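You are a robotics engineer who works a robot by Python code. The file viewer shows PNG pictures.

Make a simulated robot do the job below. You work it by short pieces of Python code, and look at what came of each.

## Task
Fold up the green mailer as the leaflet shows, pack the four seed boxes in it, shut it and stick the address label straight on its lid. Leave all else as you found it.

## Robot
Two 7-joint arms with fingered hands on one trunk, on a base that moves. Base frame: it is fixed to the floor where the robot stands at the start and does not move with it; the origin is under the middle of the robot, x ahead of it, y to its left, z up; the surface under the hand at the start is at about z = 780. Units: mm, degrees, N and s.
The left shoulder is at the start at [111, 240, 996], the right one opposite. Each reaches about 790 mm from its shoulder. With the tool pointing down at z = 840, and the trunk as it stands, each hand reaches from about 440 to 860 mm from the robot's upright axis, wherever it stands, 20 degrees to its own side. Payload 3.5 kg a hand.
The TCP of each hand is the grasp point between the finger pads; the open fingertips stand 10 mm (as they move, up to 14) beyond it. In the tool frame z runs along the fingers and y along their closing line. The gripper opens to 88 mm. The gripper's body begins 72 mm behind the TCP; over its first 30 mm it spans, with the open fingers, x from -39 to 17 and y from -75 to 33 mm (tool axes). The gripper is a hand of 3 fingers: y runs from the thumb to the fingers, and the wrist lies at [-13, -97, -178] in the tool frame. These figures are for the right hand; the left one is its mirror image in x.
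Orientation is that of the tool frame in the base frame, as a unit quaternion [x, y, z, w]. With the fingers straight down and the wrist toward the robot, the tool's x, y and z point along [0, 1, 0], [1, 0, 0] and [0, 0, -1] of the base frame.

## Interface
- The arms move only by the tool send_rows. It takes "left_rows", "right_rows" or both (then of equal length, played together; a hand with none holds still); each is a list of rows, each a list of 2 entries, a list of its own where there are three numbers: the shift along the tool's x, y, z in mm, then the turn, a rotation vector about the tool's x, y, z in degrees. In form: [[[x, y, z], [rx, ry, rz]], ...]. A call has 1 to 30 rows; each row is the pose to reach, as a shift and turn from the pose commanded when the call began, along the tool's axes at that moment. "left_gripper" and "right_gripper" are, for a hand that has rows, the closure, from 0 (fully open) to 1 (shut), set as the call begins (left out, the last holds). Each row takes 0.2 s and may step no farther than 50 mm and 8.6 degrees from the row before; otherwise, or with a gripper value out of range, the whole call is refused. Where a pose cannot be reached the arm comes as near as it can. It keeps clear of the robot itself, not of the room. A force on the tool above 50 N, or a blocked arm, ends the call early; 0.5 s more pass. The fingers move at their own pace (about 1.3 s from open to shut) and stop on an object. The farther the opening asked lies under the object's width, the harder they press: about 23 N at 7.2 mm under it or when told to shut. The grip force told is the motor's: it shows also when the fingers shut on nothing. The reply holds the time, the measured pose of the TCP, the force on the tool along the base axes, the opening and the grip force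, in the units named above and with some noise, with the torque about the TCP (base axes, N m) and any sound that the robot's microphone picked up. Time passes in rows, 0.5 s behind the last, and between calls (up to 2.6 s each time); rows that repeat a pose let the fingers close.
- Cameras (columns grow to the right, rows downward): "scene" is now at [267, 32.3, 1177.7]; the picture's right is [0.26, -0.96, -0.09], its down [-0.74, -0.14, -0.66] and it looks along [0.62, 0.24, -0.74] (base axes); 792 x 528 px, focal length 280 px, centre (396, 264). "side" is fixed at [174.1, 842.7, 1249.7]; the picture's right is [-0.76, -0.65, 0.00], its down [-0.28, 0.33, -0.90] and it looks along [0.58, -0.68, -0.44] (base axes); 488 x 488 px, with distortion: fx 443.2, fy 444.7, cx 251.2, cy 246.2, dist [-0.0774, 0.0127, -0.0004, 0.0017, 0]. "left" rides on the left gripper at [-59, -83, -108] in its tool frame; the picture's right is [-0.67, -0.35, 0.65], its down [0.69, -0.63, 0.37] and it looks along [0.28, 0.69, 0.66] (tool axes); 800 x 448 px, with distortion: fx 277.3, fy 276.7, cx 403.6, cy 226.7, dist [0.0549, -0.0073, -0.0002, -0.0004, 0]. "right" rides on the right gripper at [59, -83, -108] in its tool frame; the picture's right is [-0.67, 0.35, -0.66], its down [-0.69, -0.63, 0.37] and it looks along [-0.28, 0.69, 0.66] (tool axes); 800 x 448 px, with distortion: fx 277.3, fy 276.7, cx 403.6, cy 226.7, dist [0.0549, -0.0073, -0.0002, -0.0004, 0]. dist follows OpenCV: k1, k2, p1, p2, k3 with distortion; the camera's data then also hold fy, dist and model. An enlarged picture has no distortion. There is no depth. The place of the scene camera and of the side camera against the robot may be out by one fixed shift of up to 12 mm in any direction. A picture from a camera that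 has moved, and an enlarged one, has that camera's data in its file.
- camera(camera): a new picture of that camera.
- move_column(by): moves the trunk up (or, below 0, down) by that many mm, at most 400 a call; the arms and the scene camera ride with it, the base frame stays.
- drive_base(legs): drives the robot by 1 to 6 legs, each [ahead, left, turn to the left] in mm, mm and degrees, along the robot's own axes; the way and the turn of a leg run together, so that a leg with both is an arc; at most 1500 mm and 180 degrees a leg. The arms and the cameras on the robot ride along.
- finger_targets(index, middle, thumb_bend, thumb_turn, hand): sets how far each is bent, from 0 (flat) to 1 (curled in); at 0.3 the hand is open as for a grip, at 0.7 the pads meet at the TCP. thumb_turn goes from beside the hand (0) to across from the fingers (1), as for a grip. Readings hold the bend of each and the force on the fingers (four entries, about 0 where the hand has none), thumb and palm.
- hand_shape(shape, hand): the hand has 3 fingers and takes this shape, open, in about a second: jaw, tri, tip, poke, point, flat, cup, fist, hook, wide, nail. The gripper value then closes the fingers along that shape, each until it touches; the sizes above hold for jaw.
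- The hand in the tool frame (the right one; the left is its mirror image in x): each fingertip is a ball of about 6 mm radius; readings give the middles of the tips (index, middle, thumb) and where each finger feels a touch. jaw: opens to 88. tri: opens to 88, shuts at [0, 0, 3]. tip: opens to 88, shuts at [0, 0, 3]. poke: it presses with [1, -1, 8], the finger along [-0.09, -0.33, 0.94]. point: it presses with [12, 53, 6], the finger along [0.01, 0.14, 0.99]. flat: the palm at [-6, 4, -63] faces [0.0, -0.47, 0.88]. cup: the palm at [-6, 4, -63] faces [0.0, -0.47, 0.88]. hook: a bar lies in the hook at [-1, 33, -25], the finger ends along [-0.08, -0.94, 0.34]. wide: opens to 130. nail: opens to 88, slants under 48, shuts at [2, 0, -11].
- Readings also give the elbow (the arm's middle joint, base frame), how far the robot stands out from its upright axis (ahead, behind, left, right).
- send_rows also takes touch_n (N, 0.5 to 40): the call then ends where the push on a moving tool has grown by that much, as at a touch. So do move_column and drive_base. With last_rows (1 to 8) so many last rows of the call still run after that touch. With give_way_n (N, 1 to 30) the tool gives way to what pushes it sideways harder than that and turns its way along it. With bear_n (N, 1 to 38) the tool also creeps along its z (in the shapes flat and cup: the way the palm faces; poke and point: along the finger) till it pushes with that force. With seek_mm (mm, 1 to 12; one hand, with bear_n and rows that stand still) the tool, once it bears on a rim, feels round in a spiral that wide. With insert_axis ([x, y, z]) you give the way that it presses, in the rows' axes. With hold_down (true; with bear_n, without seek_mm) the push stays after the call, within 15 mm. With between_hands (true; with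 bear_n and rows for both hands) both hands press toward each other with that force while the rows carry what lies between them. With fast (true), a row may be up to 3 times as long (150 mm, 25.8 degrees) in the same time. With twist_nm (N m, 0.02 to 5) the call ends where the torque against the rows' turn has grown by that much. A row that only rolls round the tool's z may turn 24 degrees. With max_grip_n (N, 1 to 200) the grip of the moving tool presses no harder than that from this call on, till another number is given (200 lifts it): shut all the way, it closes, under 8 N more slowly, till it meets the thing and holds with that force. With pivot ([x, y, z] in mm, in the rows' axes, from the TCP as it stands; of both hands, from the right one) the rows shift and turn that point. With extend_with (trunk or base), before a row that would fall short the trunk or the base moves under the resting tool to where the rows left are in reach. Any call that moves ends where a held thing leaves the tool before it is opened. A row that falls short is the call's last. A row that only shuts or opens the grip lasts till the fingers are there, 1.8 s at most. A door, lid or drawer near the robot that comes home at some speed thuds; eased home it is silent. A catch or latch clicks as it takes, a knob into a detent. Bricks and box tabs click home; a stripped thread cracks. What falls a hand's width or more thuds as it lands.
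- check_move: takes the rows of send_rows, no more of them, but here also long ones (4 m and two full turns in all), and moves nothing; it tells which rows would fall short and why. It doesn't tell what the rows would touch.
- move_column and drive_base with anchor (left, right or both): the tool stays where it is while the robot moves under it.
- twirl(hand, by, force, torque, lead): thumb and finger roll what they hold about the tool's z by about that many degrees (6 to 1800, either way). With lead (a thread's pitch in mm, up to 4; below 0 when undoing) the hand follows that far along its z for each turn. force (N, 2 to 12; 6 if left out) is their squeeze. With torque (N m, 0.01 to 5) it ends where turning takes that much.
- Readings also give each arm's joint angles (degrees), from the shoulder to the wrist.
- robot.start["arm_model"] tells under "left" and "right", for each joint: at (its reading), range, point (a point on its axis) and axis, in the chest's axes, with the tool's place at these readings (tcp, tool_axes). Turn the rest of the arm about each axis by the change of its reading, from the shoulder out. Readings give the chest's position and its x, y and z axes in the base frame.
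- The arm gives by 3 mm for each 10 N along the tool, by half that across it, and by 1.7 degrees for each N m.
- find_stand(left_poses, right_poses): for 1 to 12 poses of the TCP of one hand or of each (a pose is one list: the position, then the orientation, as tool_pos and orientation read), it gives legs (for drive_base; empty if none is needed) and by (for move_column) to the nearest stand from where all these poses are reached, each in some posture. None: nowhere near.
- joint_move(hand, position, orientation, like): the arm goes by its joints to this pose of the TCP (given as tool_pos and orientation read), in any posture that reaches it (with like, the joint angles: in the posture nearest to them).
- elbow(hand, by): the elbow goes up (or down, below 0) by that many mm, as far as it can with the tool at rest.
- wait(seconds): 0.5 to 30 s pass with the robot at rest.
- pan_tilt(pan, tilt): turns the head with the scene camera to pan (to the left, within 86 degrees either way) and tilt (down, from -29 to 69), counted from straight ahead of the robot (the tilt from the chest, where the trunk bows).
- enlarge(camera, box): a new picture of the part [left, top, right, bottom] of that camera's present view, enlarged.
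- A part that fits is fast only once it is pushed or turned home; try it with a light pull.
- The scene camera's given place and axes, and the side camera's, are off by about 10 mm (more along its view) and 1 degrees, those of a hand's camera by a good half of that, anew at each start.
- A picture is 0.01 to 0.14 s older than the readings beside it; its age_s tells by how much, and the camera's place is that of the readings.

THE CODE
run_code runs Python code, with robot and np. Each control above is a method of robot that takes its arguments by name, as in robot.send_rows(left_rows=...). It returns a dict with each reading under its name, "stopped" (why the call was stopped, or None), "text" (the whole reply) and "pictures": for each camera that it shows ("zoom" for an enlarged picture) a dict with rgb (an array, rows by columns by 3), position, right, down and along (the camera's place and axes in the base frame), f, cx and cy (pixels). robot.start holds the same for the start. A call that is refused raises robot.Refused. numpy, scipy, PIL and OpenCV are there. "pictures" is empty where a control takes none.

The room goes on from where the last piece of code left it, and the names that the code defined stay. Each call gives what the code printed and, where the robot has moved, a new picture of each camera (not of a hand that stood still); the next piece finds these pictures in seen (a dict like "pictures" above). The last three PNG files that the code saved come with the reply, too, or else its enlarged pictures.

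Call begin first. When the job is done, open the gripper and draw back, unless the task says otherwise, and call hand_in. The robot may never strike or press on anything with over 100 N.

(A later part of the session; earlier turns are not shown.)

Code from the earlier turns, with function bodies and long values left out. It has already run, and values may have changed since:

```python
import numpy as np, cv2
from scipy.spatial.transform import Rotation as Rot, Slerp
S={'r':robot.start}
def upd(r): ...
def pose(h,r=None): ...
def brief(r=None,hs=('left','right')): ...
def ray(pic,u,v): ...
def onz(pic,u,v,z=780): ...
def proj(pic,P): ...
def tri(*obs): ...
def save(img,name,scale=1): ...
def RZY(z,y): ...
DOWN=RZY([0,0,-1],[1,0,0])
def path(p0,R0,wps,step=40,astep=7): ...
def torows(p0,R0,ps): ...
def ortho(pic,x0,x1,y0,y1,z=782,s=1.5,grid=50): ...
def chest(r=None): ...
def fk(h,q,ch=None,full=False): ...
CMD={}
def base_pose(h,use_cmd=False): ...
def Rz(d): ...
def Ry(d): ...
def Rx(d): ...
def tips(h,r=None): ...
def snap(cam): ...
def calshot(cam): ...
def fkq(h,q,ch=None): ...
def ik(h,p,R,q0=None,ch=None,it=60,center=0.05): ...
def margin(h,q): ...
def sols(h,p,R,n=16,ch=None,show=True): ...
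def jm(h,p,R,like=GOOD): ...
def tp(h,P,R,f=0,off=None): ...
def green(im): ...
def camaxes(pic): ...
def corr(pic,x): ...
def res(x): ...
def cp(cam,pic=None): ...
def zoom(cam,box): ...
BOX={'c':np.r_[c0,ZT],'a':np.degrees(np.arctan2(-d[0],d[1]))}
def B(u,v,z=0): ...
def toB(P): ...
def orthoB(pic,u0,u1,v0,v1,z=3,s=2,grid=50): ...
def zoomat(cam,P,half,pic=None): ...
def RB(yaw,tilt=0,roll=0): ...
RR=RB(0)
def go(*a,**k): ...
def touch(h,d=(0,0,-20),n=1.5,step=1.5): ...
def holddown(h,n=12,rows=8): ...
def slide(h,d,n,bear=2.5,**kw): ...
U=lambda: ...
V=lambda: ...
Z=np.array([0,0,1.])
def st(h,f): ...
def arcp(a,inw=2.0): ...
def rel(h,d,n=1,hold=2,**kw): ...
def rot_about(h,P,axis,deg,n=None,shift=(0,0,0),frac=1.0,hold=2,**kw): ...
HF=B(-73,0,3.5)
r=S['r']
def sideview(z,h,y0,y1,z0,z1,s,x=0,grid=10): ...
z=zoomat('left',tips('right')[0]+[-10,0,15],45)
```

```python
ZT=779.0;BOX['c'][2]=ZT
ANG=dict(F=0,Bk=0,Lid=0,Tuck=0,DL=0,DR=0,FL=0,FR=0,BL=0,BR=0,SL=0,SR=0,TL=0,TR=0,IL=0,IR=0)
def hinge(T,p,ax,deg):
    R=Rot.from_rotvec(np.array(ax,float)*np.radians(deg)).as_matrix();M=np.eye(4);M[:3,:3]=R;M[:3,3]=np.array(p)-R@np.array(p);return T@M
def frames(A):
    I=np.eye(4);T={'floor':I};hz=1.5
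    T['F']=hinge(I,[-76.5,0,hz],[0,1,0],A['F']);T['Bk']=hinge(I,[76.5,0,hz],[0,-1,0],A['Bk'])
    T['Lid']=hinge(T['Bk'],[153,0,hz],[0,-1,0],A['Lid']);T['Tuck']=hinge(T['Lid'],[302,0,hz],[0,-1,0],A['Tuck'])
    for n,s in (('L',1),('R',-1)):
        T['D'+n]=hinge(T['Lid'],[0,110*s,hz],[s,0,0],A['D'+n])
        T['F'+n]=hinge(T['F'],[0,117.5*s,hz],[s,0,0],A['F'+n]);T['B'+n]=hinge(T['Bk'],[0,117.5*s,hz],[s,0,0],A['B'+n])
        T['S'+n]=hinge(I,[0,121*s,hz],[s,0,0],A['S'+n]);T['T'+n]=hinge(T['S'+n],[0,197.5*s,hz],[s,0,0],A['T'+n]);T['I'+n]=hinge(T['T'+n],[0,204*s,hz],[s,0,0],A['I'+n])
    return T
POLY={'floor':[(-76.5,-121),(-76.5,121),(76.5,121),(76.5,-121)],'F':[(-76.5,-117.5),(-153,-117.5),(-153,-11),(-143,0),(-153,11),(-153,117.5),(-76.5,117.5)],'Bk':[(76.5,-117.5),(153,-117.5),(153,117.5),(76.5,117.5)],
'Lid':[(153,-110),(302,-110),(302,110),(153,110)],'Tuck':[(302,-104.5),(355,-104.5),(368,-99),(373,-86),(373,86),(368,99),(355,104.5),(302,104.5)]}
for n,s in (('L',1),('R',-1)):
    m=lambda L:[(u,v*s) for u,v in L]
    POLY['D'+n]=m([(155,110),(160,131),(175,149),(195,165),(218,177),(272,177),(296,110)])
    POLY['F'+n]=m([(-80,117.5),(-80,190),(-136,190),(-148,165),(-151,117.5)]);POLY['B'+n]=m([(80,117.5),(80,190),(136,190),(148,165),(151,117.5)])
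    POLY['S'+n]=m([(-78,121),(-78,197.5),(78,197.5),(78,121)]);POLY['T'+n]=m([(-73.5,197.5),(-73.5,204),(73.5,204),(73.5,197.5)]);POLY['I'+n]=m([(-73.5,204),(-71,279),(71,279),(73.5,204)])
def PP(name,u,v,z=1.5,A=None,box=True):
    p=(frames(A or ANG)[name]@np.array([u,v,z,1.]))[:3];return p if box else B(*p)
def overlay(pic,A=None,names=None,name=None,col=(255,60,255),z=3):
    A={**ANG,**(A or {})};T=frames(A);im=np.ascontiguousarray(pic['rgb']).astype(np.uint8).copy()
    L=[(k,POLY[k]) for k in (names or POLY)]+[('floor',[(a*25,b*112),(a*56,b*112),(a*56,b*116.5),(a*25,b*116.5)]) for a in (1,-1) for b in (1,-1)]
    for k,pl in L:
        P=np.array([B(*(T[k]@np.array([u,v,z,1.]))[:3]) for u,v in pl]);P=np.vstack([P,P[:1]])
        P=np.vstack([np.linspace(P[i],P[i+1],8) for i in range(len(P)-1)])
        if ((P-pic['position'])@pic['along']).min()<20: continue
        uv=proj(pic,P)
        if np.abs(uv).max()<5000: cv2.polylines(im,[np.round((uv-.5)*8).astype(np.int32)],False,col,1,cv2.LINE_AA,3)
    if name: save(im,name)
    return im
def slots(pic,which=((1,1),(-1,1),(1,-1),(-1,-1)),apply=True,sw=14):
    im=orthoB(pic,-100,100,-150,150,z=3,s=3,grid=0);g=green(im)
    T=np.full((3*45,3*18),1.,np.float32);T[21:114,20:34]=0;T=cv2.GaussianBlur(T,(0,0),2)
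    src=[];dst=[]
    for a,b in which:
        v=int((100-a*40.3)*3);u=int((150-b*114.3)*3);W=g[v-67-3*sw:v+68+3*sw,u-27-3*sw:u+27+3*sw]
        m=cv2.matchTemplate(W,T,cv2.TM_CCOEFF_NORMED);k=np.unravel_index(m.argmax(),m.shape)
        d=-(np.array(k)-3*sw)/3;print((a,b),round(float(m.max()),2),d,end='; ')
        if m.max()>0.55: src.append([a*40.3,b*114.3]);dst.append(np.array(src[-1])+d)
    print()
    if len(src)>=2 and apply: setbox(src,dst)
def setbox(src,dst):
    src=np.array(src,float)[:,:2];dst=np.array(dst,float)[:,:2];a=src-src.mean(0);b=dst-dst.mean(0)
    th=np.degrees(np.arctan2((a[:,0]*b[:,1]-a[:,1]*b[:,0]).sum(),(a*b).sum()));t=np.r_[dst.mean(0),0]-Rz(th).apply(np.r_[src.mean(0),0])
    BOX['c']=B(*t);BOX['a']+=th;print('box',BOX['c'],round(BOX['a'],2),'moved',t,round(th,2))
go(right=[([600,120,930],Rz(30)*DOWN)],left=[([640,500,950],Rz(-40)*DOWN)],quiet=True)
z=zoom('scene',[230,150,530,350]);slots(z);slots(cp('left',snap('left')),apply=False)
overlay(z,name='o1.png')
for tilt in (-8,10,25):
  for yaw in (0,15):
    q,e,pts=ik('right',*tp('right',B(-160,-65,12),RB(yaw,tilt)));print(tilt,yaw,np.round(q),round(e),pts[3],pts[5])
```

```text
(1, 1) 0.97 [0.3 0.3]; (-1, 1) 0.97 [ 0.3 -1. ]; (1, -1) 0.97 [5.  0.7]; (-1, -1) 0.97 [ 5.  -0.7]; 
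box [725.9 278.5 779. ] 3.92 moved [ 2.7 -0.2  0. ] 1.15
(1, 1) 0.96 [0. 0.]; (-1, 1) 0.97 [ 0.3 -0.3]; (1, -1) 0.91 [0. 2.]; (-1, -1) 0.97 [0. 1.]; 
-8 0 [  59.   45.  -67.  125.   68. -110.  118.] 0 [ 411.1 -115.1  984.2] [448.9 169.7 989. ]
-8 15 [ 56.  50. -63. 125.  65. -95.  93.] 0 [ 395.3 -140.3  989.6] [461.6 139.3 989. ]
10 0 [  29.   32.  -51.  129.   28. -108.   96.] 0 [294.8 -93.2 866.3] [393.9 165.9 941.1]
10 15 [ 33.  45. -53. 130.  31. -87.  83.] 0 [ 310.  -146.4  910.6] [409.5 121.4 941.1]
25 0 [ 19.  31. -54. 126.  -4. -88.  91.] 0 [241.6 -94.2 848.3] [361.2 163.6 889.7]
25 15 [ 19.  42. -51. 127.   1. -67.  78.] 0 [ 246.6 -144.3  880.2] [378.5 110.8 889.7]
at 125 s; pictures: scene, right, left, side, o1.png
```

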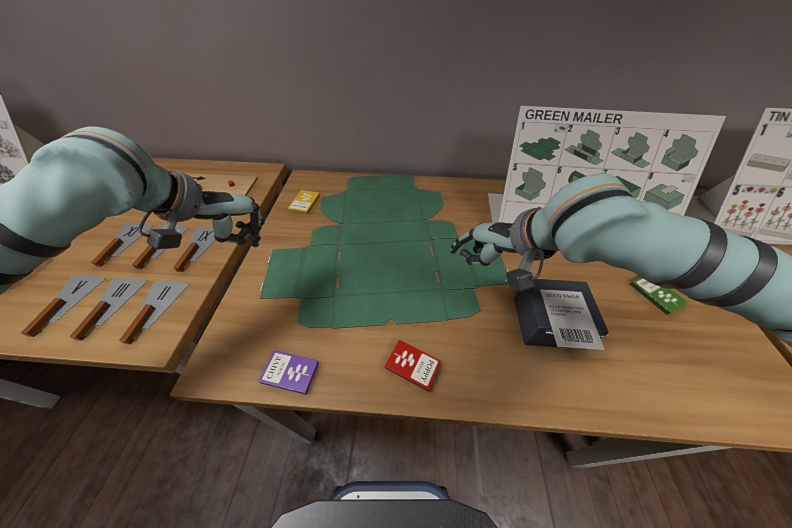

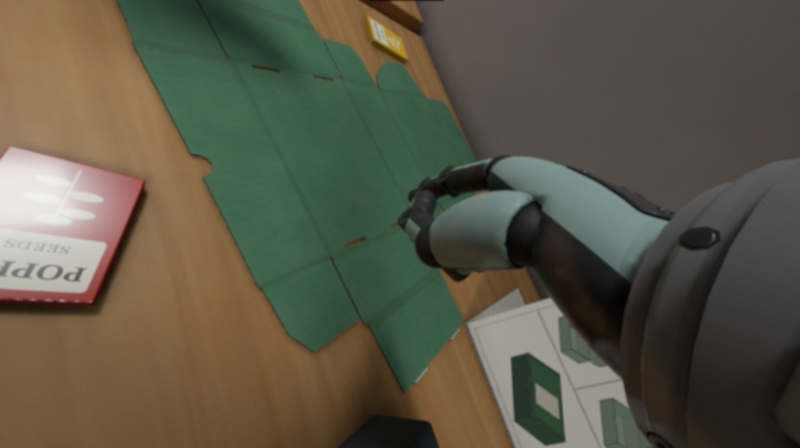

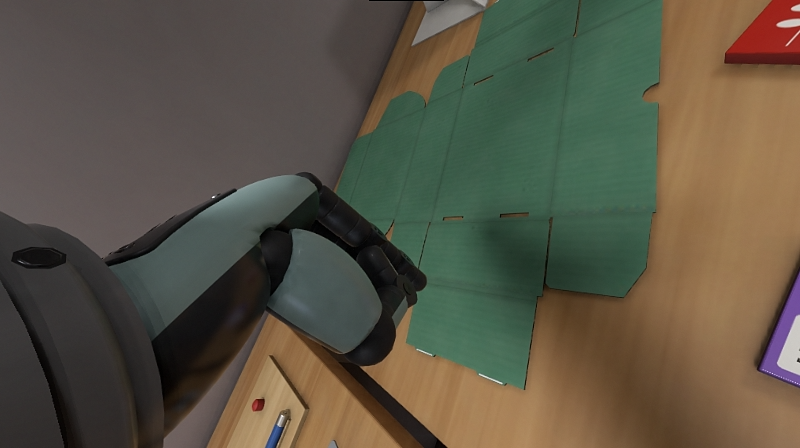

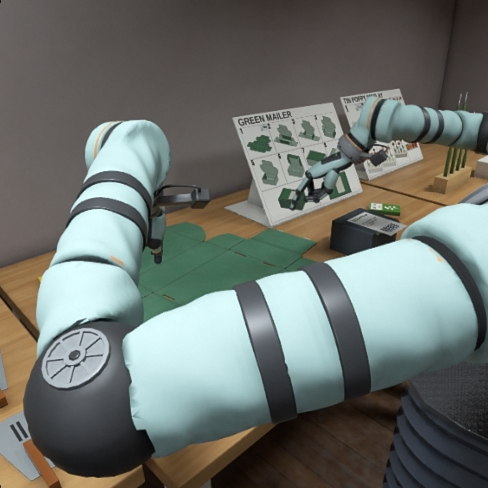

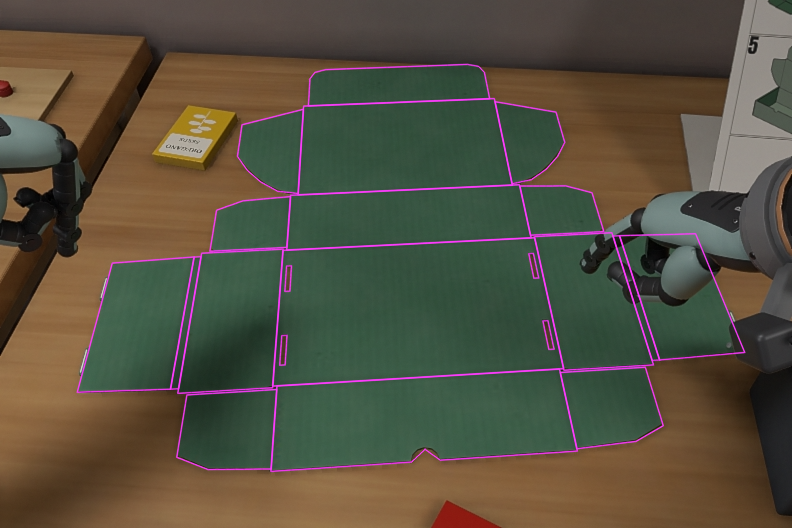

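```python
RL=RB(-75,5);RR=RB(0,-7)
L=[tp('left',B(10,-10,60),RL),tp('left',B(10,-10,16),RL)]
Rr=[tp('right',B(-168,-40,70),RR),tp('right',B(-168,-40,16),RR)]
go(left=L,right=Rr,quiet=True)
touch('left');holddown('left',14)
touch('right',(0,0,-15),n=1.5);st('right',0)
slide('right',U()*6,4,bear=2);st('right',0)
def Fb(h): return Rz(-BOX['a']).apply(S['r'][h+'_wrist_force'])
for i in range(7):
    slide('right',U()*2,2,bear=2);st('right',0)
    if Fb('right')[0]<-4.5: break
for i in range(4):
    rel('right',[0,0,1.5]);st('right',0)
z=zoomat('right',tips('right')[0],60)
```

```text
t 129.8 stopped: stopped in row 5 (left hand): the force on the tool changed by as much as was asked; the commanded pose now lies on the row's line, as far along as the tool got
  left p [735.5, 268.8, 791.5] z [0.03, -0.08, -1.0] y [0.32, -0.94, 0.08] F [0.2, 0.4, -0.2] gap 0.0 g 0.1 ff [0.1, 0.0, 0.1, 0.0, 0.1, 0.1]
    left off target [-0.5 -1.2 16.6] 0.0 deg; joints [67.5, 17.8, -39.2, 51.3, 94.3, -68.6, -25.8]
t 131.6 stopped: None
  left p [735.0, 268.5, 789.6] z [0.02, -0.09, -1.0] y [0.32, -0.94, 0.09] F [-1.6, -2.2, 11.8] gap 0.0 g 0.1 ff [12.4, 0.0, 0.0, 0.0, 0.0, 0.1]
t 133.9 stopped: stopped in row 9 (right hand): the force on the tool changed by as much as was asked; the commanded pose now lies on the row's line, as far along as the tool got
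  right p [504.3, 210.9, 791.4] z [-0.13, -0.01, -0.99] y [0.99, 0.07, -0.13] F [0.0, 0.1, 0.6] gap 80.6 g 0.0 ff [0.5, 0.0, 0.1, 0.0, 0.0, 0.0]
    right off target [-0.3  0.7  5.1] 0.3 deg; joints [61.3, 41.0, -71.9, 125.8, 66.8, -112.3, 124.7]
right tip [-174.   -39.8    6.7] tcp [-225.7  -52.3   12.4] F [0.  0.1 0.6] ff [0.5, 0.0, 0.1, 0.0, 0.0, 0.0] [[11.5, 53.6, 4.6], None, None] stopped in row 9 (right hand): the force on the tool changed
right tip [-167.5  -40.2    6.3] tcp [-219.1  -52.7   12. ] F [ 0.5 -0.1  0.7] ff [0.9, 0.0, 0.0, 0.0, 0.0, 0.0] [[10.9, 55.3, 4.2], None, None] None
right tip [-164.9  -39.6    6.6] tcp [-217.   -51.9   12.7] F [-0.2 -0.6  0.5] ff [0.3, 0.0, 0.0, 0.0, 0.0, 0.0] [[12.4, 54.0, 4.7], None, None] None
right tip [-163.2  -41.6    6.4] tcp [-214.6  -52.7   12.5] F [-0.9 -0.   2.6] ff [3.0, 0.0, 0.0, 0.0, 0.0, 0.1] [[11.2, 55.6, 5.1], None, None] None
right tip [-160.7  -40.4    6.3] tcp [-213.1  -53.    11.9] F [-0.   1.3  1.6] ff [1.6, 0.0, 0.1, 0.1, 0.0, 0.0] [[11.1, 56.1, 3.3], None, None] None
right tip [-160.   -40.1    5.2] tcp [-211.9  -52.6   12.3] F [-0.1  1.   2.4] ff [1.8, 0.0, 0.0, 0.0, 0.0, 0.0] [[10.4, 54.4, 4.5], None, None] None
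right tip [-157.7  -40.9    4.9] tcp [-209.3  -51.5   13.1] F [-2.4 -0.6  4.3] ff [4.4, 0.0, 0.1, 0.1, 0.1, 0.1] [[11.9, 55.9, 4.5], None, None] None
right tip [-157.5  -41.7    7.6] tcp [-206.9  -53.    13.6] F [-1.6  0.1 -0.7] ff [2.4, 0.1, 0.1, 0.0, 0.0, 0.0] [[8.4, 55.6, 1.9], None, None] None
right tip [-157.8  -39.9    7. ] tcp [-206.8  -52.    13.6] F [-6.5 -0.7  3.7] ff [9.0, 0.0, 0.0, 0.0, 0.0, 0.1] [[10.2, 54.7, 3.2], None, None] None
right tip [-157.3  -41.1    6. ] tcp [-207.2  -52.1   14. ] F [-7.6  0.   1.2] ff [8.1, 0.1, 0.1, 0.1, 0.1, 0.0] [[8.8, 57.3, 1.5], None, None] None
right tip [-157.3  -38.4    6.9] tcp [-208.5  -49.8   14.2] F [-6.6 -0.3 -0.8] ff [7.0, 0.1, 0.0, 0.0, 0.0, 0.0] [[8.7, 57.0, 2.0], None, None] None
right tip [-156.   -39.7    8.5] tcp [-207.2  -52.4   16.4] F [-9.  -1.9  0.2] ff [8.6, 0.0, 0.0, 0.0, 0.0, 0.1] [[8.9, 58.5, 2.2], None, None] None
right tip [-156.   -41.4   10.4] tcp [-207.4  -53.2   17.2] F [-7.6 -1.5 -0.6] ff [6.9, 0.0, 0.1, 0.1, 0.0, 0.0] [[8.9, 57.8, 2.5], None, None] None
at 148 s; pictures: scene, right, left, side, 184_zoom.png
```

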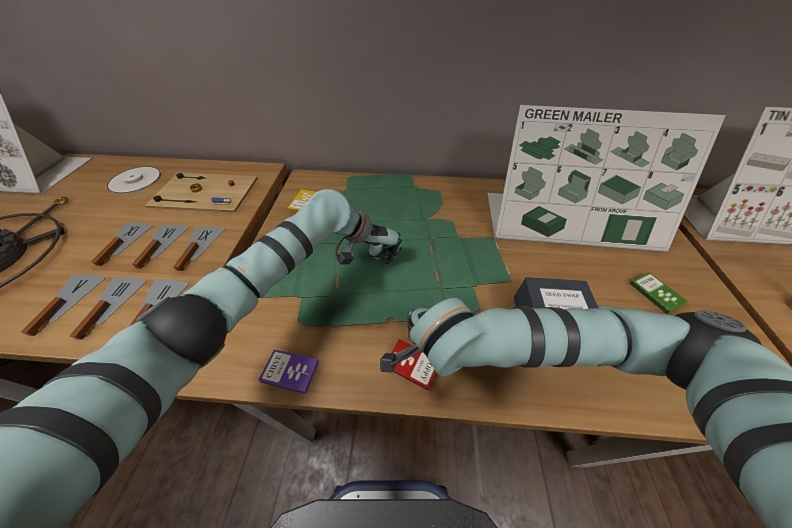

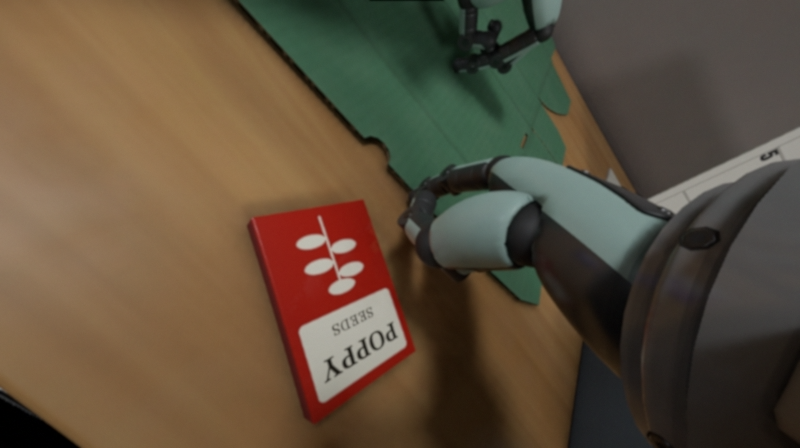

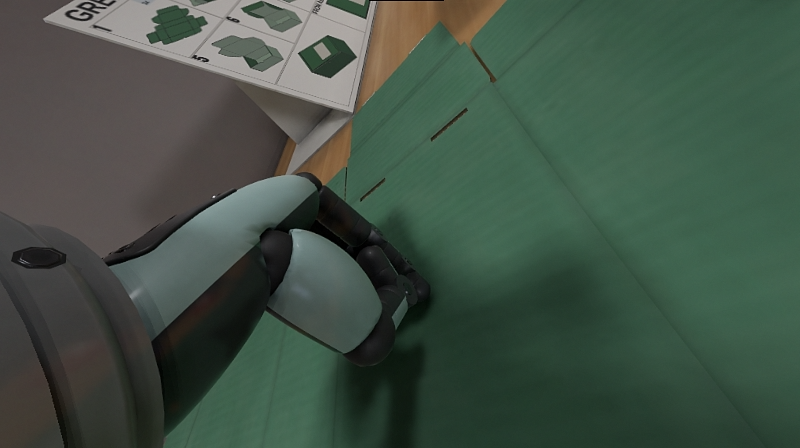

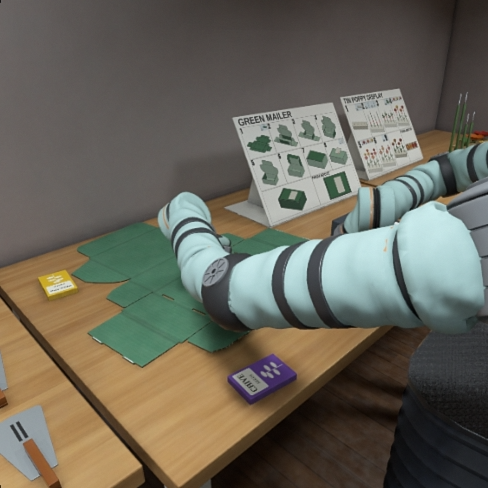

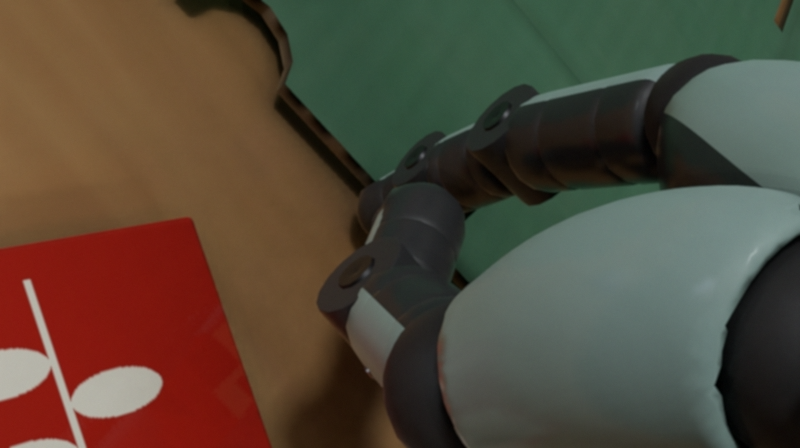

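```python
for i in range(4):
    p,R=pose('right');C=p+R.apply([9,58,2.5])
    rot_about('right',C,-V(),6,n=3,shift=Z*2.5+U()*0.3);st('right',0)
    if S['r']['right_finger forces'][0]<0.3: break
z=zoomat('right',tips('right')[0],60)
print(S['r']['right_elbow'],S['r']['right_joint angles'])
```

```text
right tip [-155.1  -38.7   12.3] tcp [-209.1  -51.5   14.6] F [-6.1 -1.2 -1. ] ff [7.0, 0.0, 0.0, 0.0, 0.0, 0.1] [[8.2, 59.3, 3.6], None, None] None
right tip [-154.8  -40.4   14.7] tcp [-207.6  -51.6   10.6] F [-5.8 -0.2  0.1] ff [6.0, 0.0, 0.1, 0.1, 0.0, 0.0] [[8.5, 57.6, 4.2], None, None] None
right tip [-155.4  -40.3   17. ] tcp [-207.4  -51.9    7.5] F [-5.4  0.8 -0.9] ff [4.8, 0.0, 0.0, 0.0, 0.0, 0.1] [[8.9, 57.9, 3.5], None, None] None
right tip [-151.7  -37.9   18.1] tcp [-202.9  -50.3    2.8] F [-0.3  0.2 -0.3] ff [0.0, 0.1, 0.0, 0.0, 0.1, 0.0] None None
[400.4, -97.1, 949.3] [55.2, 39.4, -80.9, 127.2, 32.1, -113.3, 130.1]
at 153 s; pictures: scene, right, side, 191_zoom.png
```

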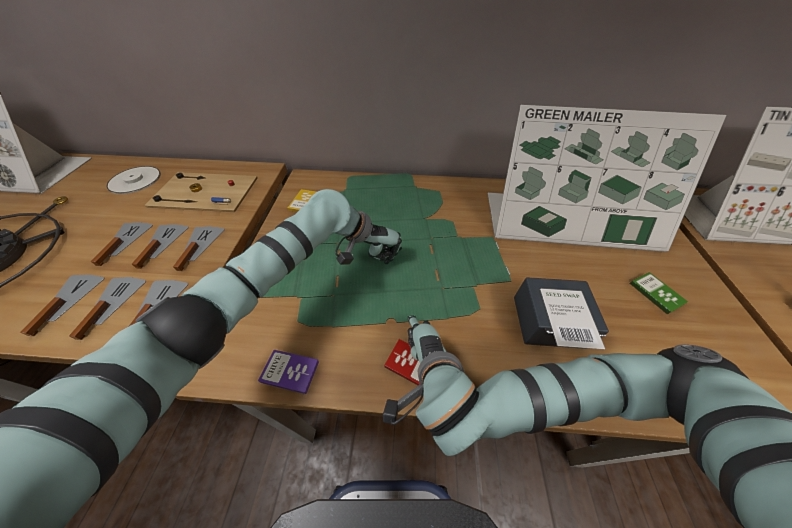

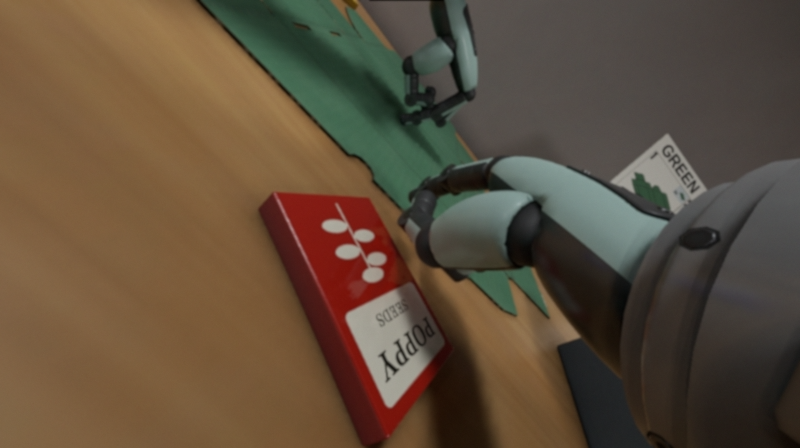

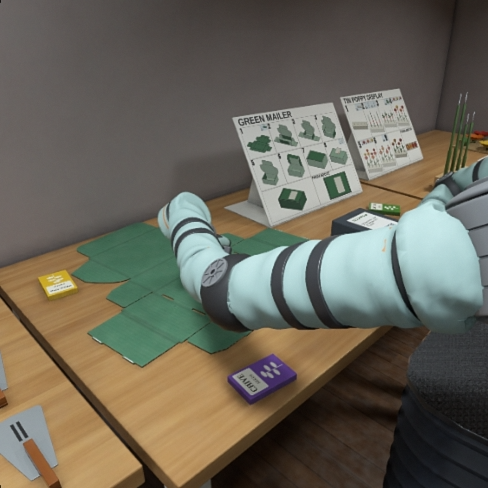

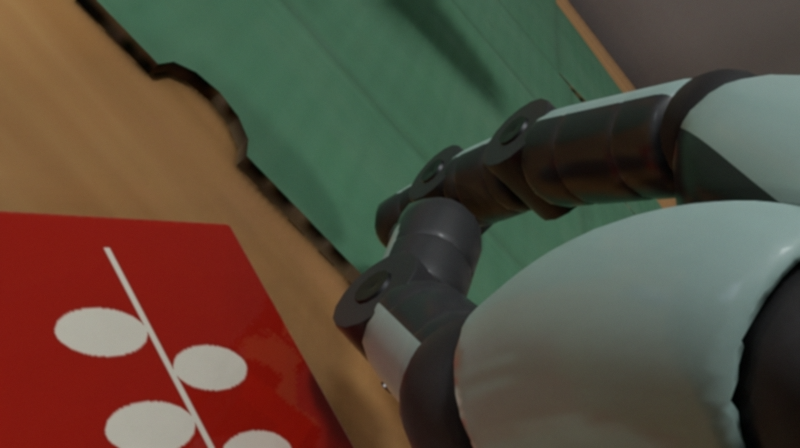

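```python
RR=RB(0,-12)
go(right=[tp('right',B(-166,-40,30),RB(0,10)),tp('right',B(-166,-40,16),RR)],quiet=True)
for i in range(2): upd(robot.finger_targets(thumb_bend=0.45,thumb_turn=0.3,hand='right'))
print(S['r']['right_fingertips'],toB(tips('right')))
touch('right',(0,0,-15),n=1.5);st('right',0)
for i in range(10):
    rel('right',[2,0,0],n=2);st('right',0)
    if Fb('right')[0]<-3: break
z=zoomat('right',tips('right')[0],40)
```

```text
[[12.1, 53.5, 0.0], [-8.2, -5.5, -47.7], [61.1, -34.0, -17.7]] [[-166.   -40.1   17.1]
 [-213.9  -60.3   75.9]
 [-248.     8.9   52.3]]
t 159.4 stopped: stopped in row 9 (right hand): the force on the tool changed by as much as was asked; the commanded pose now lies on the row's line, as far along as the tool got
  right p [512.6, 209.0, 797.1] z [-0.2, -0.02, -0.98] y [0.98, 0.07, -0.21] F [0.2, -0.3, 1.1] gap 91.8 g 1.0 ff [1.2, 0.0, 0.1, 0.0, 0.0, 0.0]
    right off target [ 1.  -2.5  5. ] 0.0 deg; joints [60.0, 39.9, -66.3, 122.6, 73.5, -114.0, 120.4]
right tip [-166.2  -44.2    8.2] tcp [-217.5  -54.8   18.1] F [ 0.2 -0.3  1.1] ff [1.2, 0.0, 0.1, 0.0, 0.0, 0.0] [[10.1, 56.3, 5.4], None, None] stopped in row 9 (right hand): the force on the tool changed
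right tip [-164.1  -43.3    7.3] tcp [-215.4  -53.9   17. ] F [-1.4 -0.4  1.5] ff [2.8, 0.1, 0.0, 0.0, 0.1, 0.0] [[10.1, 57.0, 5.4], None, None] None
right tip [-162.7  -45.1    6.8] tcp [-214.   -55.7   16.8] F [-0.5  0.1  0.3] ff [0.8, 0.1, 0.0, 0.1, 0.0, 0.0] [[9.9, 55.3, 4.9], None, None] None
right tip [-160.2  -45.1    8.4] tcp [-211.5  -55.7   18.4] F [ 0.3 -0.2  0.4] ff [0.7, 0.0, 0.1, 0.1, 0.0, 0.0] [[10.2, 56.5, 5.3], None, None] None
right tip [-159.2  -43.9    6.9] tcp [-210.6  -54.3   16.6] F [-1.3 -1.3  2.8] ff [2.6, 0.0, 0.0, 0.1, 0.0, 0.0] [[9.6, 57.5, 5.2], None, None] None
right tip [-156.5  -42.9    7.4] tcp [-207.8  -53.5   17.2] F [-0.4 -0.5  1.4] ff [0.7, 0.1, 0.0, 0.0, 0.1, 0.0] [[10.0, 56.4, 5.1], None, None] None
right tip [-155.2  -42.5    6.5] tcp [-206.5  -53.1   16.3] F [-0.5  0.   1.2] ff [1.1, 0.0, 0.0, 0.1, 0.0, 0.0] [[9.9, 55.5, 2.7], None, None] None
right tip [-155.   -43.7    5.8] tcp [-203.7  -54.3   17. ] F [-2.4 -0.3  0.2] ff [2.2, 0.1, 0.1, 0.1, 0.0, 0.0] [[8.5, 55.3, 2.7], None, None] None
right tip [-156.   -41.5    7. ] tcp [-202.4  -53.5   18.3] F [-4.2  1.2  2. ] ff [5.5, 0.1, 0.0, 0.0, 0.1, 0.1] [[8.7, 52.8, 4.2], None, None] None
at 168 s; pictures: scene, right, side, 206_zoom.png
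```

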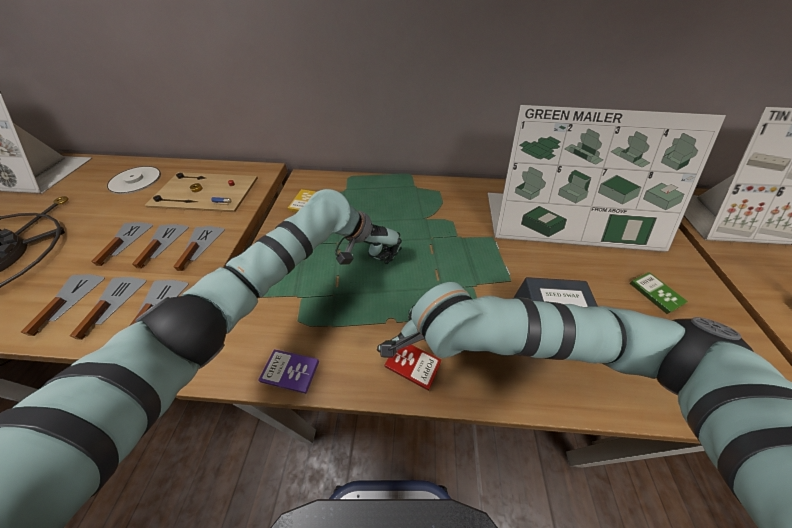

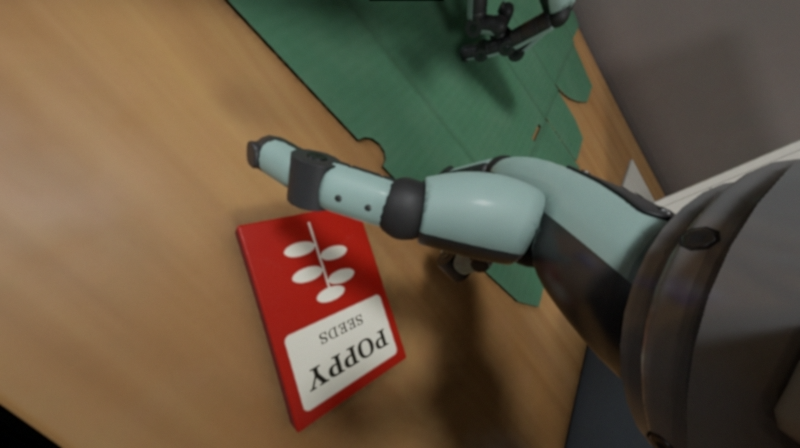

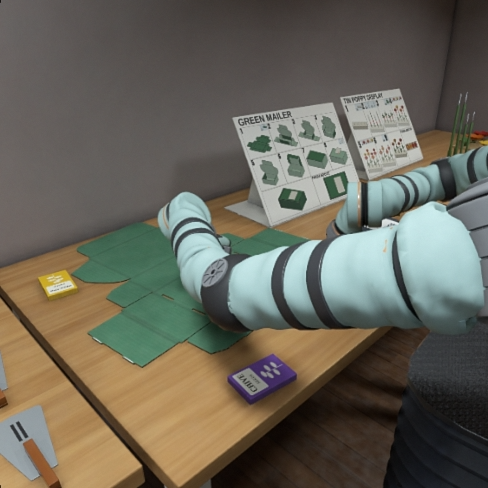

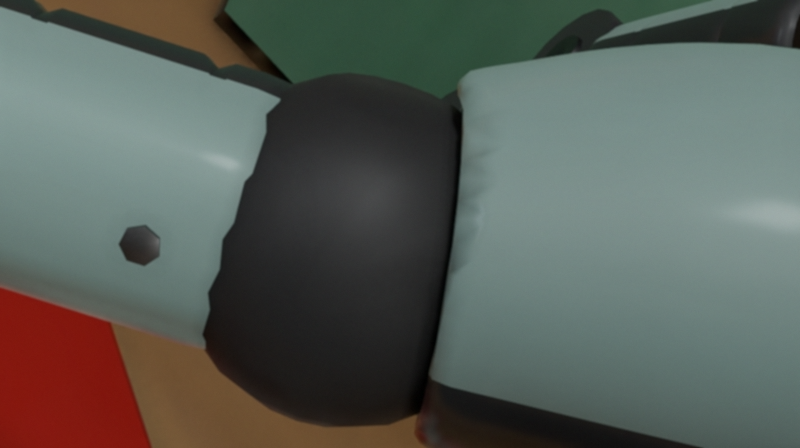

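```python
for i in range(2): upd(robot.finger_targets(thumb_bend=1.0,thumb_turn=1.0,hand='right'))
st('right',0);print(S['r']['right_fingertips'],S['r'].get('left_still pressing with'))
z=zoomat('right',tips('right')[0],38)
slots(cp('scene',zoom('scene',[280,200,480,333])|{}) if False else zoom('scene',[280,200,480,333]),apply=False)
save(z['rgb'],'o1.png')
```

```text
right tip [-155.9  -41.5    6.9] tcp [-202.3  -53.5   18.2] F [-3.7  1.1  2.1] ff [5.3, 0.0, 0.0, 0.1, 0.0, 0.0] [[9.3, 53.1, 4.6], None, None] None
[[11.9, 47.8, 1.5], [-8.2, -5.5, -47.7], [9.8, 30.3, -27.5]] 14
(1, 1) 0.4 [0. 0.]; (-1, 1) 0.97 [ 1.  -0.3]; (1, -1) 0.97 [2.7 0.3]; (-1, -1) 0.98 [2.3 0. ];
at 170 s; pictures: scene, right, side, o1.png
```

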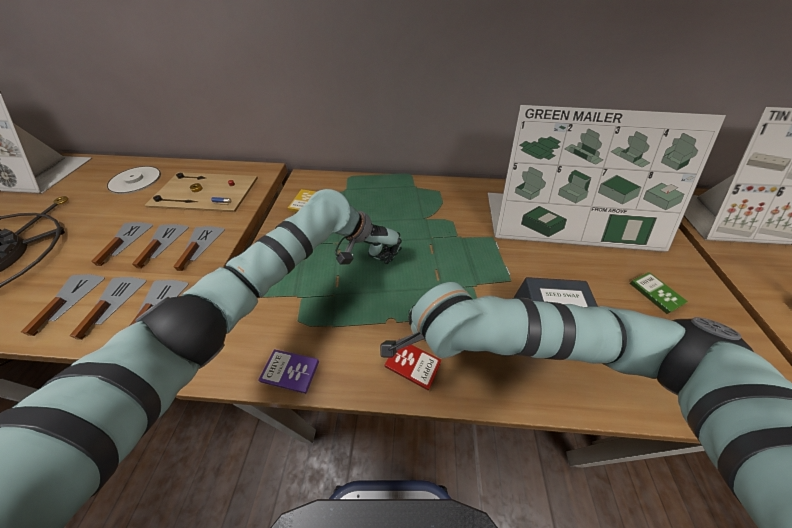

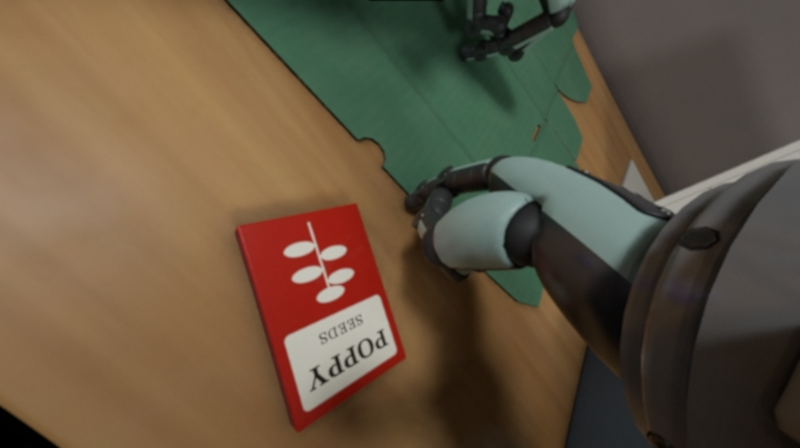

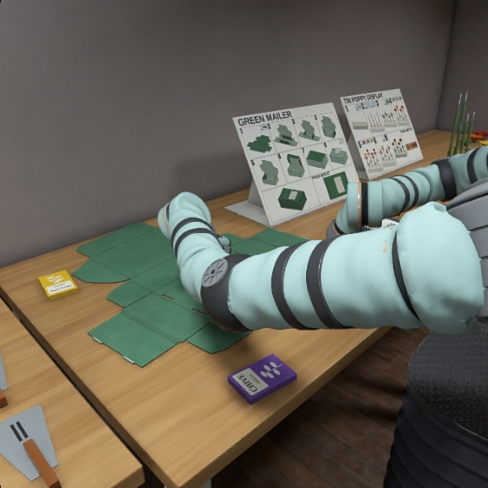

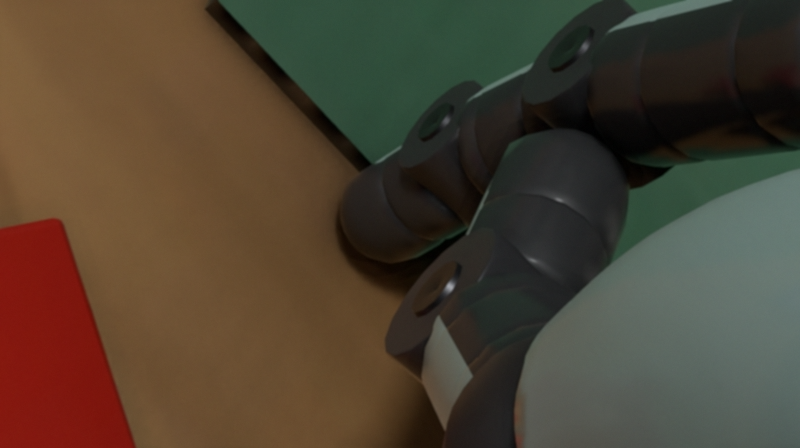

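```python
slots(zoom('scene',[280,200,480,333]))
def arc_lift(h,C,H,axis,angs,tilts,comp,**kw):
    """C: contact (base), H: point on the crease, axis: crease axis for the lift; tilts: hand turn about -axis; comp: extra push toward the crease"""
    p,R=pose(h);axis=np.array(axis,float);H=H+axis*((C-H)@axis);rv=C-H;r=np.linalg.norm(rv);ps=[]
    for a,t,c in zip(angs,tilts,comp):
        c1=H+Rot.from_rotvec(axis*np.radians(a)).apply(rv*(r-c)/r);Qh=Rot.from_rotvec(-axis*np.radians(t))
        ps.append((c1+Qh.apply(p-C),Qh*R))
    r=upd(robot.send_rows(**{h+'_rows':torows(p,R,ps)},**kw));CMD.pop(h,None);return r
C=B(-153,-42,1.5)
arc_lift('right',C,B(-76.5,0,1.5),V(),[1,5,12,21,31,41,50,50,50],[4,10,16,20,20,20,20,20,20],[2,2.5,3,3,3,3,3,3,3]);st('right',0)
z=zoomat('right',tips('right')[0],100)
```

```text
(1, 1) 0.4 [0. 0.]; (-1, 1) 0.97 [ 1.  -0.3]; (1, -1) 0.97 [2.7 0.3]; (-1, -1) 0.98 [2.3 0. ]; 
box [727.6 278.7 779. ] 4.29 moved [1.8 0.1 0. ] 0.37
right tip [-123.8  -41.    61.2] tcp [-175.6  -53.2   53.6] F [ 0.5  0.3 -0.7] ff [0.0, 0.1, 0.0, 0.0, 0.0, 0.0] None None
at 172 s; pictures: scene, right, side, 214_zoom.png, 217_zoom.png
```

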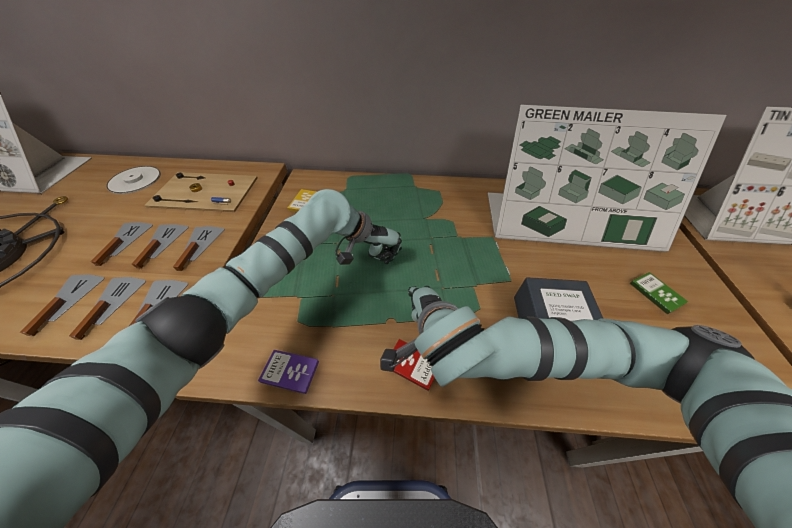

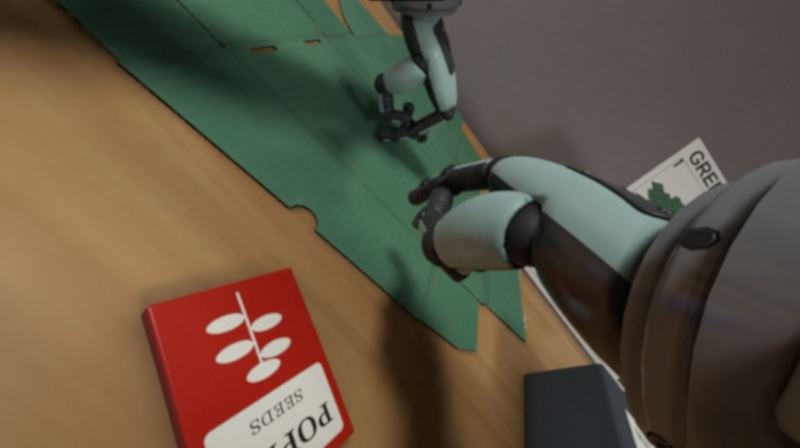

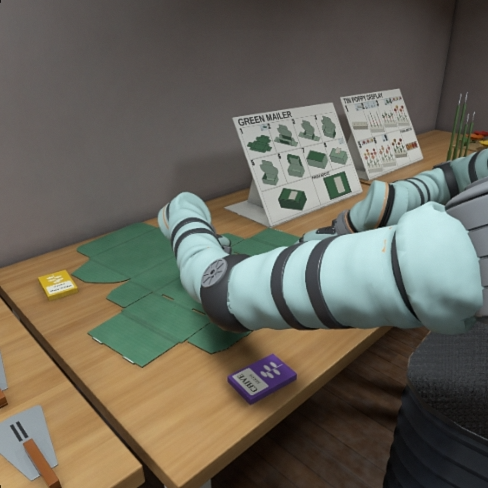

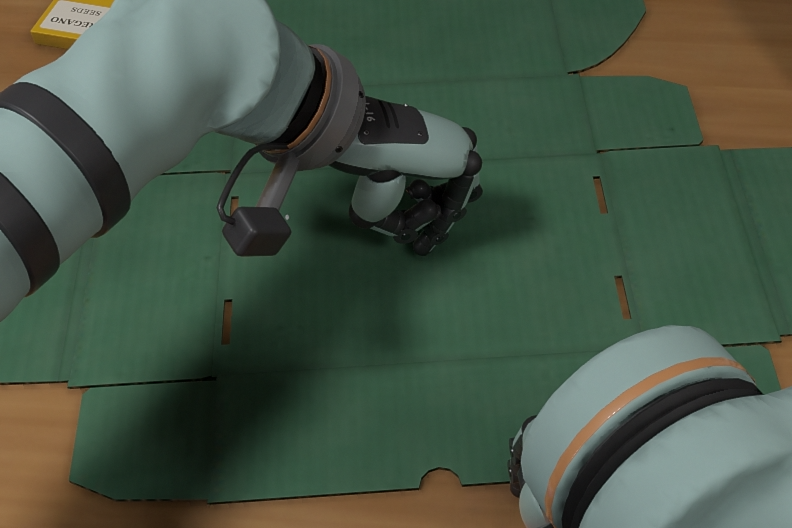

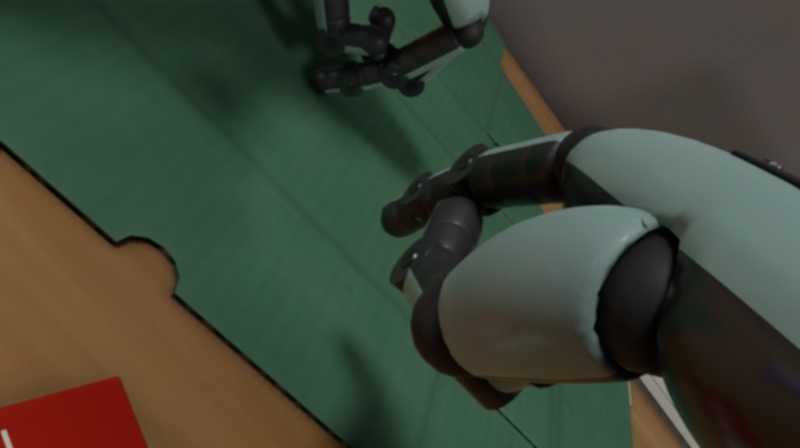

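```python
for tilt in (12,-35):
    RR=RB(0,tilt)
    go(right=[tp('right',B(-180,-110,50),RR),tp('right',B(-180,-110,14),RR)],quiet=True)
    touch('right',(0,0,-15),n=1.5);st('right',0);print(S['r']['right_fingertips'][0])
    rel('right',[0,0,-2]);st('right',0)
    rel('right',[0,-14,0],n=5,hold=0);st('right',0)
    rel('right',[0,-6,0],n=2,hold=2);st('right',0)
    rel('right',[0,20,0],n=5,hold=2);st('right',0)
    rel('right',[0,0,30],n=2,hold=0)
```

```text
t 175.5 stopped: stopped in row 9 (right hand): the force on the tool changed by as much as was asked; the commanded pose now lies on the row's line, as far along as the tool got
  right p [505.8, 139.4, 774.2] z [0.2, 0.02, -0.98] y [0.98, 0.08, 0.21] F [-0.3, -0.2, 0.6] gap 21.5 g 0.2 ff [0.5, 0.0, 0.1, 0.0, 0.0, 0.1]
    right off target [0.6 2.3 6.2] 0.2 deg; joints [45.7, 54.0, -74.9, 135.2, 28.2, -101.1, 120.6]
right tip [-179.3 -110.1    6.3] tcp [-231.6 -122.3   -4.8] F [-0.3 -0.2  0.6] ff [0.5, 0.0, 0.1, 0.0, 0.0, 0.1] [[12.7, 52.4, 5.1], None, None] stopped in row 9 (right hand): the force on the tool changed
[12.1, 53.5, 0.0]
right tip [-180.2 -109.6    6.2] tcp [-233.2 -122.6   -5.6] F [-1.   0.2  2.7] ff [2.5, 0.1, 0.0, 0.1, 0.1, 0.0] [[10.3, 53.6, 3.4], None, None] None
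right tip [-178.  -124.6    5.3] tcp [-232.  -136.1   -7.5] F [0.8 0.3 3. ] ff [2.7, 0.0, 0.1, 0.1, 0.0, 0.0] [[11.8, 54.4, 2.4], None, None] None
right tip [-178.7 -127.5    5.2] tcp [-231.8 -141.    -7.2] F [0.2 1.1 2.2] ff [2.6, 0.0, 0.0, 0.0, 0.1, 0.0] [[13.2, 54.2, 2.9], None, None] None
right tip [-179.2 -112.9    5.1] tcp [-231.2 -123.4   -7.2] F [-0.5 -1.1  2.3] ff [2.2, 0.0, 0.0, 0.0, 0.0, 0.0] [[11.2, 52.9, 3.2], None, None] None
t 185.7 stopped: stopped in row 7 (right hand): the force on the tool changed by as much as was asked; the commanded pose now lies on the row's line, as far along as the tool got
  right p [515.3, 140.8, 816.4] z [-0.57, -0.04, -0.82] y [0.82, 0.07, -0.57] F [-0.2, 0.1, 0.5] gap 21.0 g 0.0 ff [0.7, 0.0, 0.0, 0.0, 0.1, 0.0]
    right off target [-1.5  1.   6.8] 0.3 deg; joints [66.6, 51.7, -64.3, 113.4, 103.2, -106.2, 101.8]
right tip [-179.6 -110.1    7.9] tcp [-222.  -121.6   37.4] F [-0.2  0.1  0.5] ff [0.7, 0.0, 0.0, 0.0, 0.1, 0.0] [[8.4, 58.1, 3.4], None, None] stopped in row 7 (right hand): the force on the tool changed
[11.2, 51.7, 0.2]
right tip [-179.7 -109.1    6.7] tcp [-223.  -121.2   36.4] F [-0.2 -0.4  4.6] ff [4.6, 0.1, 0.0, 0.0, 0.0, 0.0] [[8.9, 56.4, 4.0], None, None] None
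right tip [-179.  -120.1    7. ] tcp [-222.1 -133.1   36.1] F [1.  0.8 2.4] ff [2.6, 0.1, 0.0, 0.1, 0.1, 0.0] [[9.7, 57.9, 5.0], None, None] None
right tip [-179.7 -127.4    8. ] tcp [-222.3 -140.6   37. ] F [-0.2  0.8  3.2] ff [3.0, 0.0, 0.1, 0.1, 0.0, 0.0] [[10.6, 57.1, 5.0], None, None] None
right tip [-180.4 -111.6    7.5] tcp [-222.2 -121.3   36.7] F [-0.2 -1.1  3.1] ff [3.2, 0.0, 0.1, 0.1, 0.0, 0.0] [[6.9, 57.1, 5.1], None, None] None
at 191 s; pictures: scene, right, side
```

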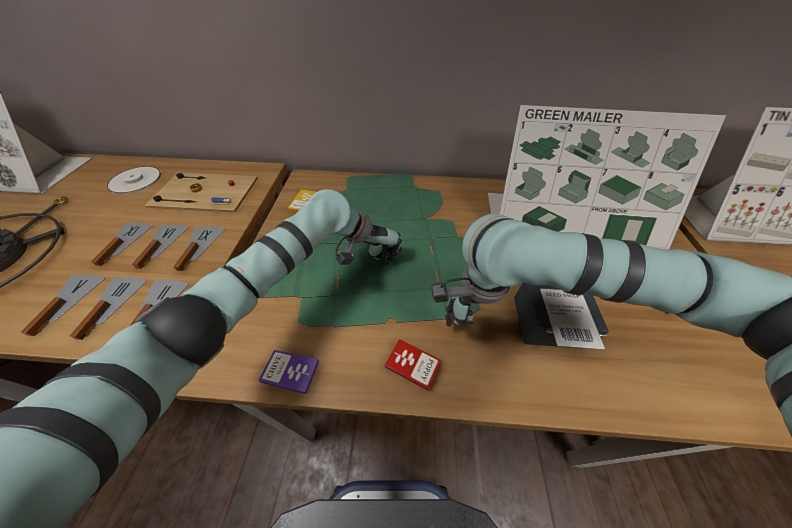

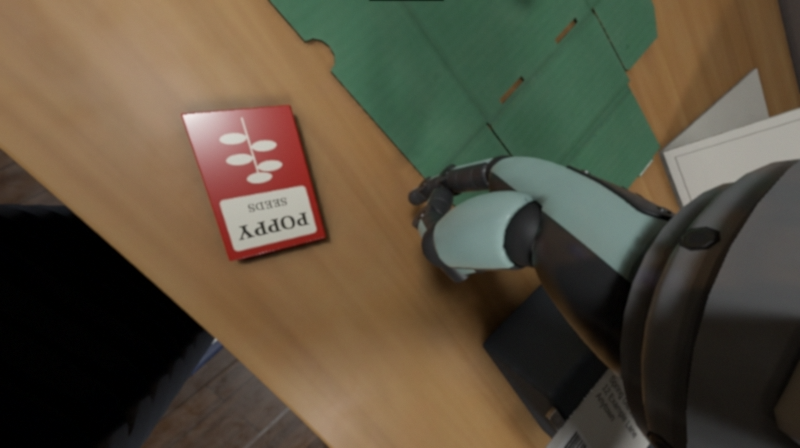

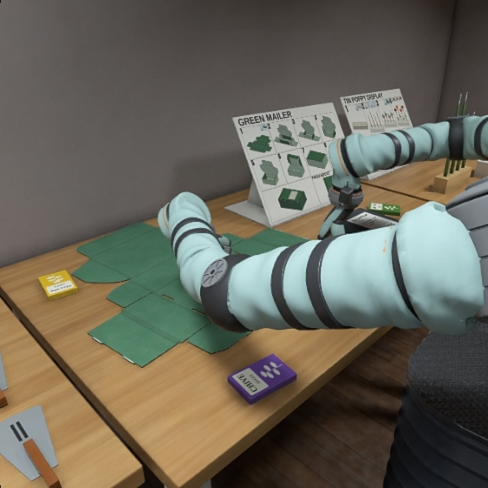

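```python
def thumbnail(h):
    upd(robot.hand_shape(shape='nail',hand=h))
    go(**{h:[(None,None)],h+'_gripper':0.5},hold=3,quiet=True)
    for i in range(2): upd(robot.finger_targets(index=1.0,hand=h))
    print(S['r'][h+'_fingertips'])
go(right=[(pose('right')[0]+[40,50,50],RB(0))],quiet=True)
thumbnail('right')
holddown('left',20)
RR=RB(0)
go(right=[tp('right',B(-168,-50,45),RR,2),tp('right',B(-168,-50,16),RR,2)],quiet=True)
touch('right',(0,0,-12),n=1.5);st('right',2)
rel('right',[8,0,-0.7],n=4);st('right',2)
for i in range(9):
    rel('right',[2,0,-0.2],n=2);st('right',2)
    if Fb('right')[0]<-9: break
z=zoomat('right',tips('right')[2],50)
```

```text
[[3.6, -7.1, -45.9], [-7.2, -2.0, -40.0], [1.2, -29.0, -11.6]]
t 200.4 stopped: None
  left p [736.6, 268.6, 788.2] z [0.03, -0.08, -1.0] y [0.32, -0.94, 0.09] F [1.6, -3.0, 20.5] gap 0.0 g 0.0 ff [20.4, 0.1, 0.0, 0.0, 0.0, 0.0]
t 203.7 stopped: stopped in row 8 (right hand): the force on the tool changed by as much as was asked; the commanded pose now lies on the row's line, as far along as the tool got
  right p [591.8, 218.3, 776.2] z [-0.0, -0.0, -1.0] y [1.0, 0.07, -0.0] F [0.1, 0.6, 1.8] gap 28.9 g 0.6 ff [0.1, 0.0, 0.1, 0.0, 1.4, 0.1]
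    right off target [1.3 2.5 3.1] 0.0 deg; joints [63.0, 38.3, -71.5, 110.1, 53.8, -97.0, 111.7]
right tip [-168.6  -49.9    7.4] tcp [-139.9  -50.1   -2.8] F [0.1 0.6 1.8] ff [0.1, 0.0, 0.1, 0.0, 1.4, 0.1] [None, None, [-3.6, -25.1, -3.9]] stopped in row 8 (right hand): the force on the tool changed
right tip [-161.5  -51.3    7.3] tcp [-132.8  -51.5   -3. ] F [-1.5 -0.1  3.1] ff [0.0, 0.1, 0.0, 0.0, 2.5, 0.0] [None, None, [-3.1, -25.1, -3.5]] None
right tip [-158.1  -51.5    7.8] tcp [-129.4  -51.7   -2.5] F [-0.3  0.2  2.5] ff [0.1, 0.0, 0.0, 0.0, 2.7, 0.1] [None, None, [-2.7, -25.2, -4.0]] None
right tip [-156.3  -50.7    7.1] tcp [-127.7  -50.9   -3.2] F [-2.3 -0.5  1.7] ff [0.0, 0.0, 0.1, 0.1, 2.8, 0.1] [None, None, [-1.8, -25.4, -5.1]] None
right tip [-156.6  -49.7    7.7] tcp [-126.5  -51.5   -2.9] F [-2.6  0.2  2.7] ff [0.1, 0.1, 0.1, 0.0, 4.4, 0.1] [None, None, [-1.5, -25.8, -6.0]] None
right tip [-154.4  -50.3    8.5] tcp [-124.4  -52.    -2.1] F [-6.   0.2  3. ] ff [0.0, 0.0, 0.0, 0.1, 6.2, 0.0] [None, None, [-0.9, -26.9, -5.8]] None
right tip [-154.2  -50.6    8.6] tcp [-123.1  -51.2   -2.5] F [-9.2  0.3  7.1] ff [0.0, 0.1, 0.1, 0.0, 10.9, 0.1] [None, None, [0.0, -28.2, -5.4]] None
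at 210 s; pictures: scene, right, side, 249_zoom.png
```

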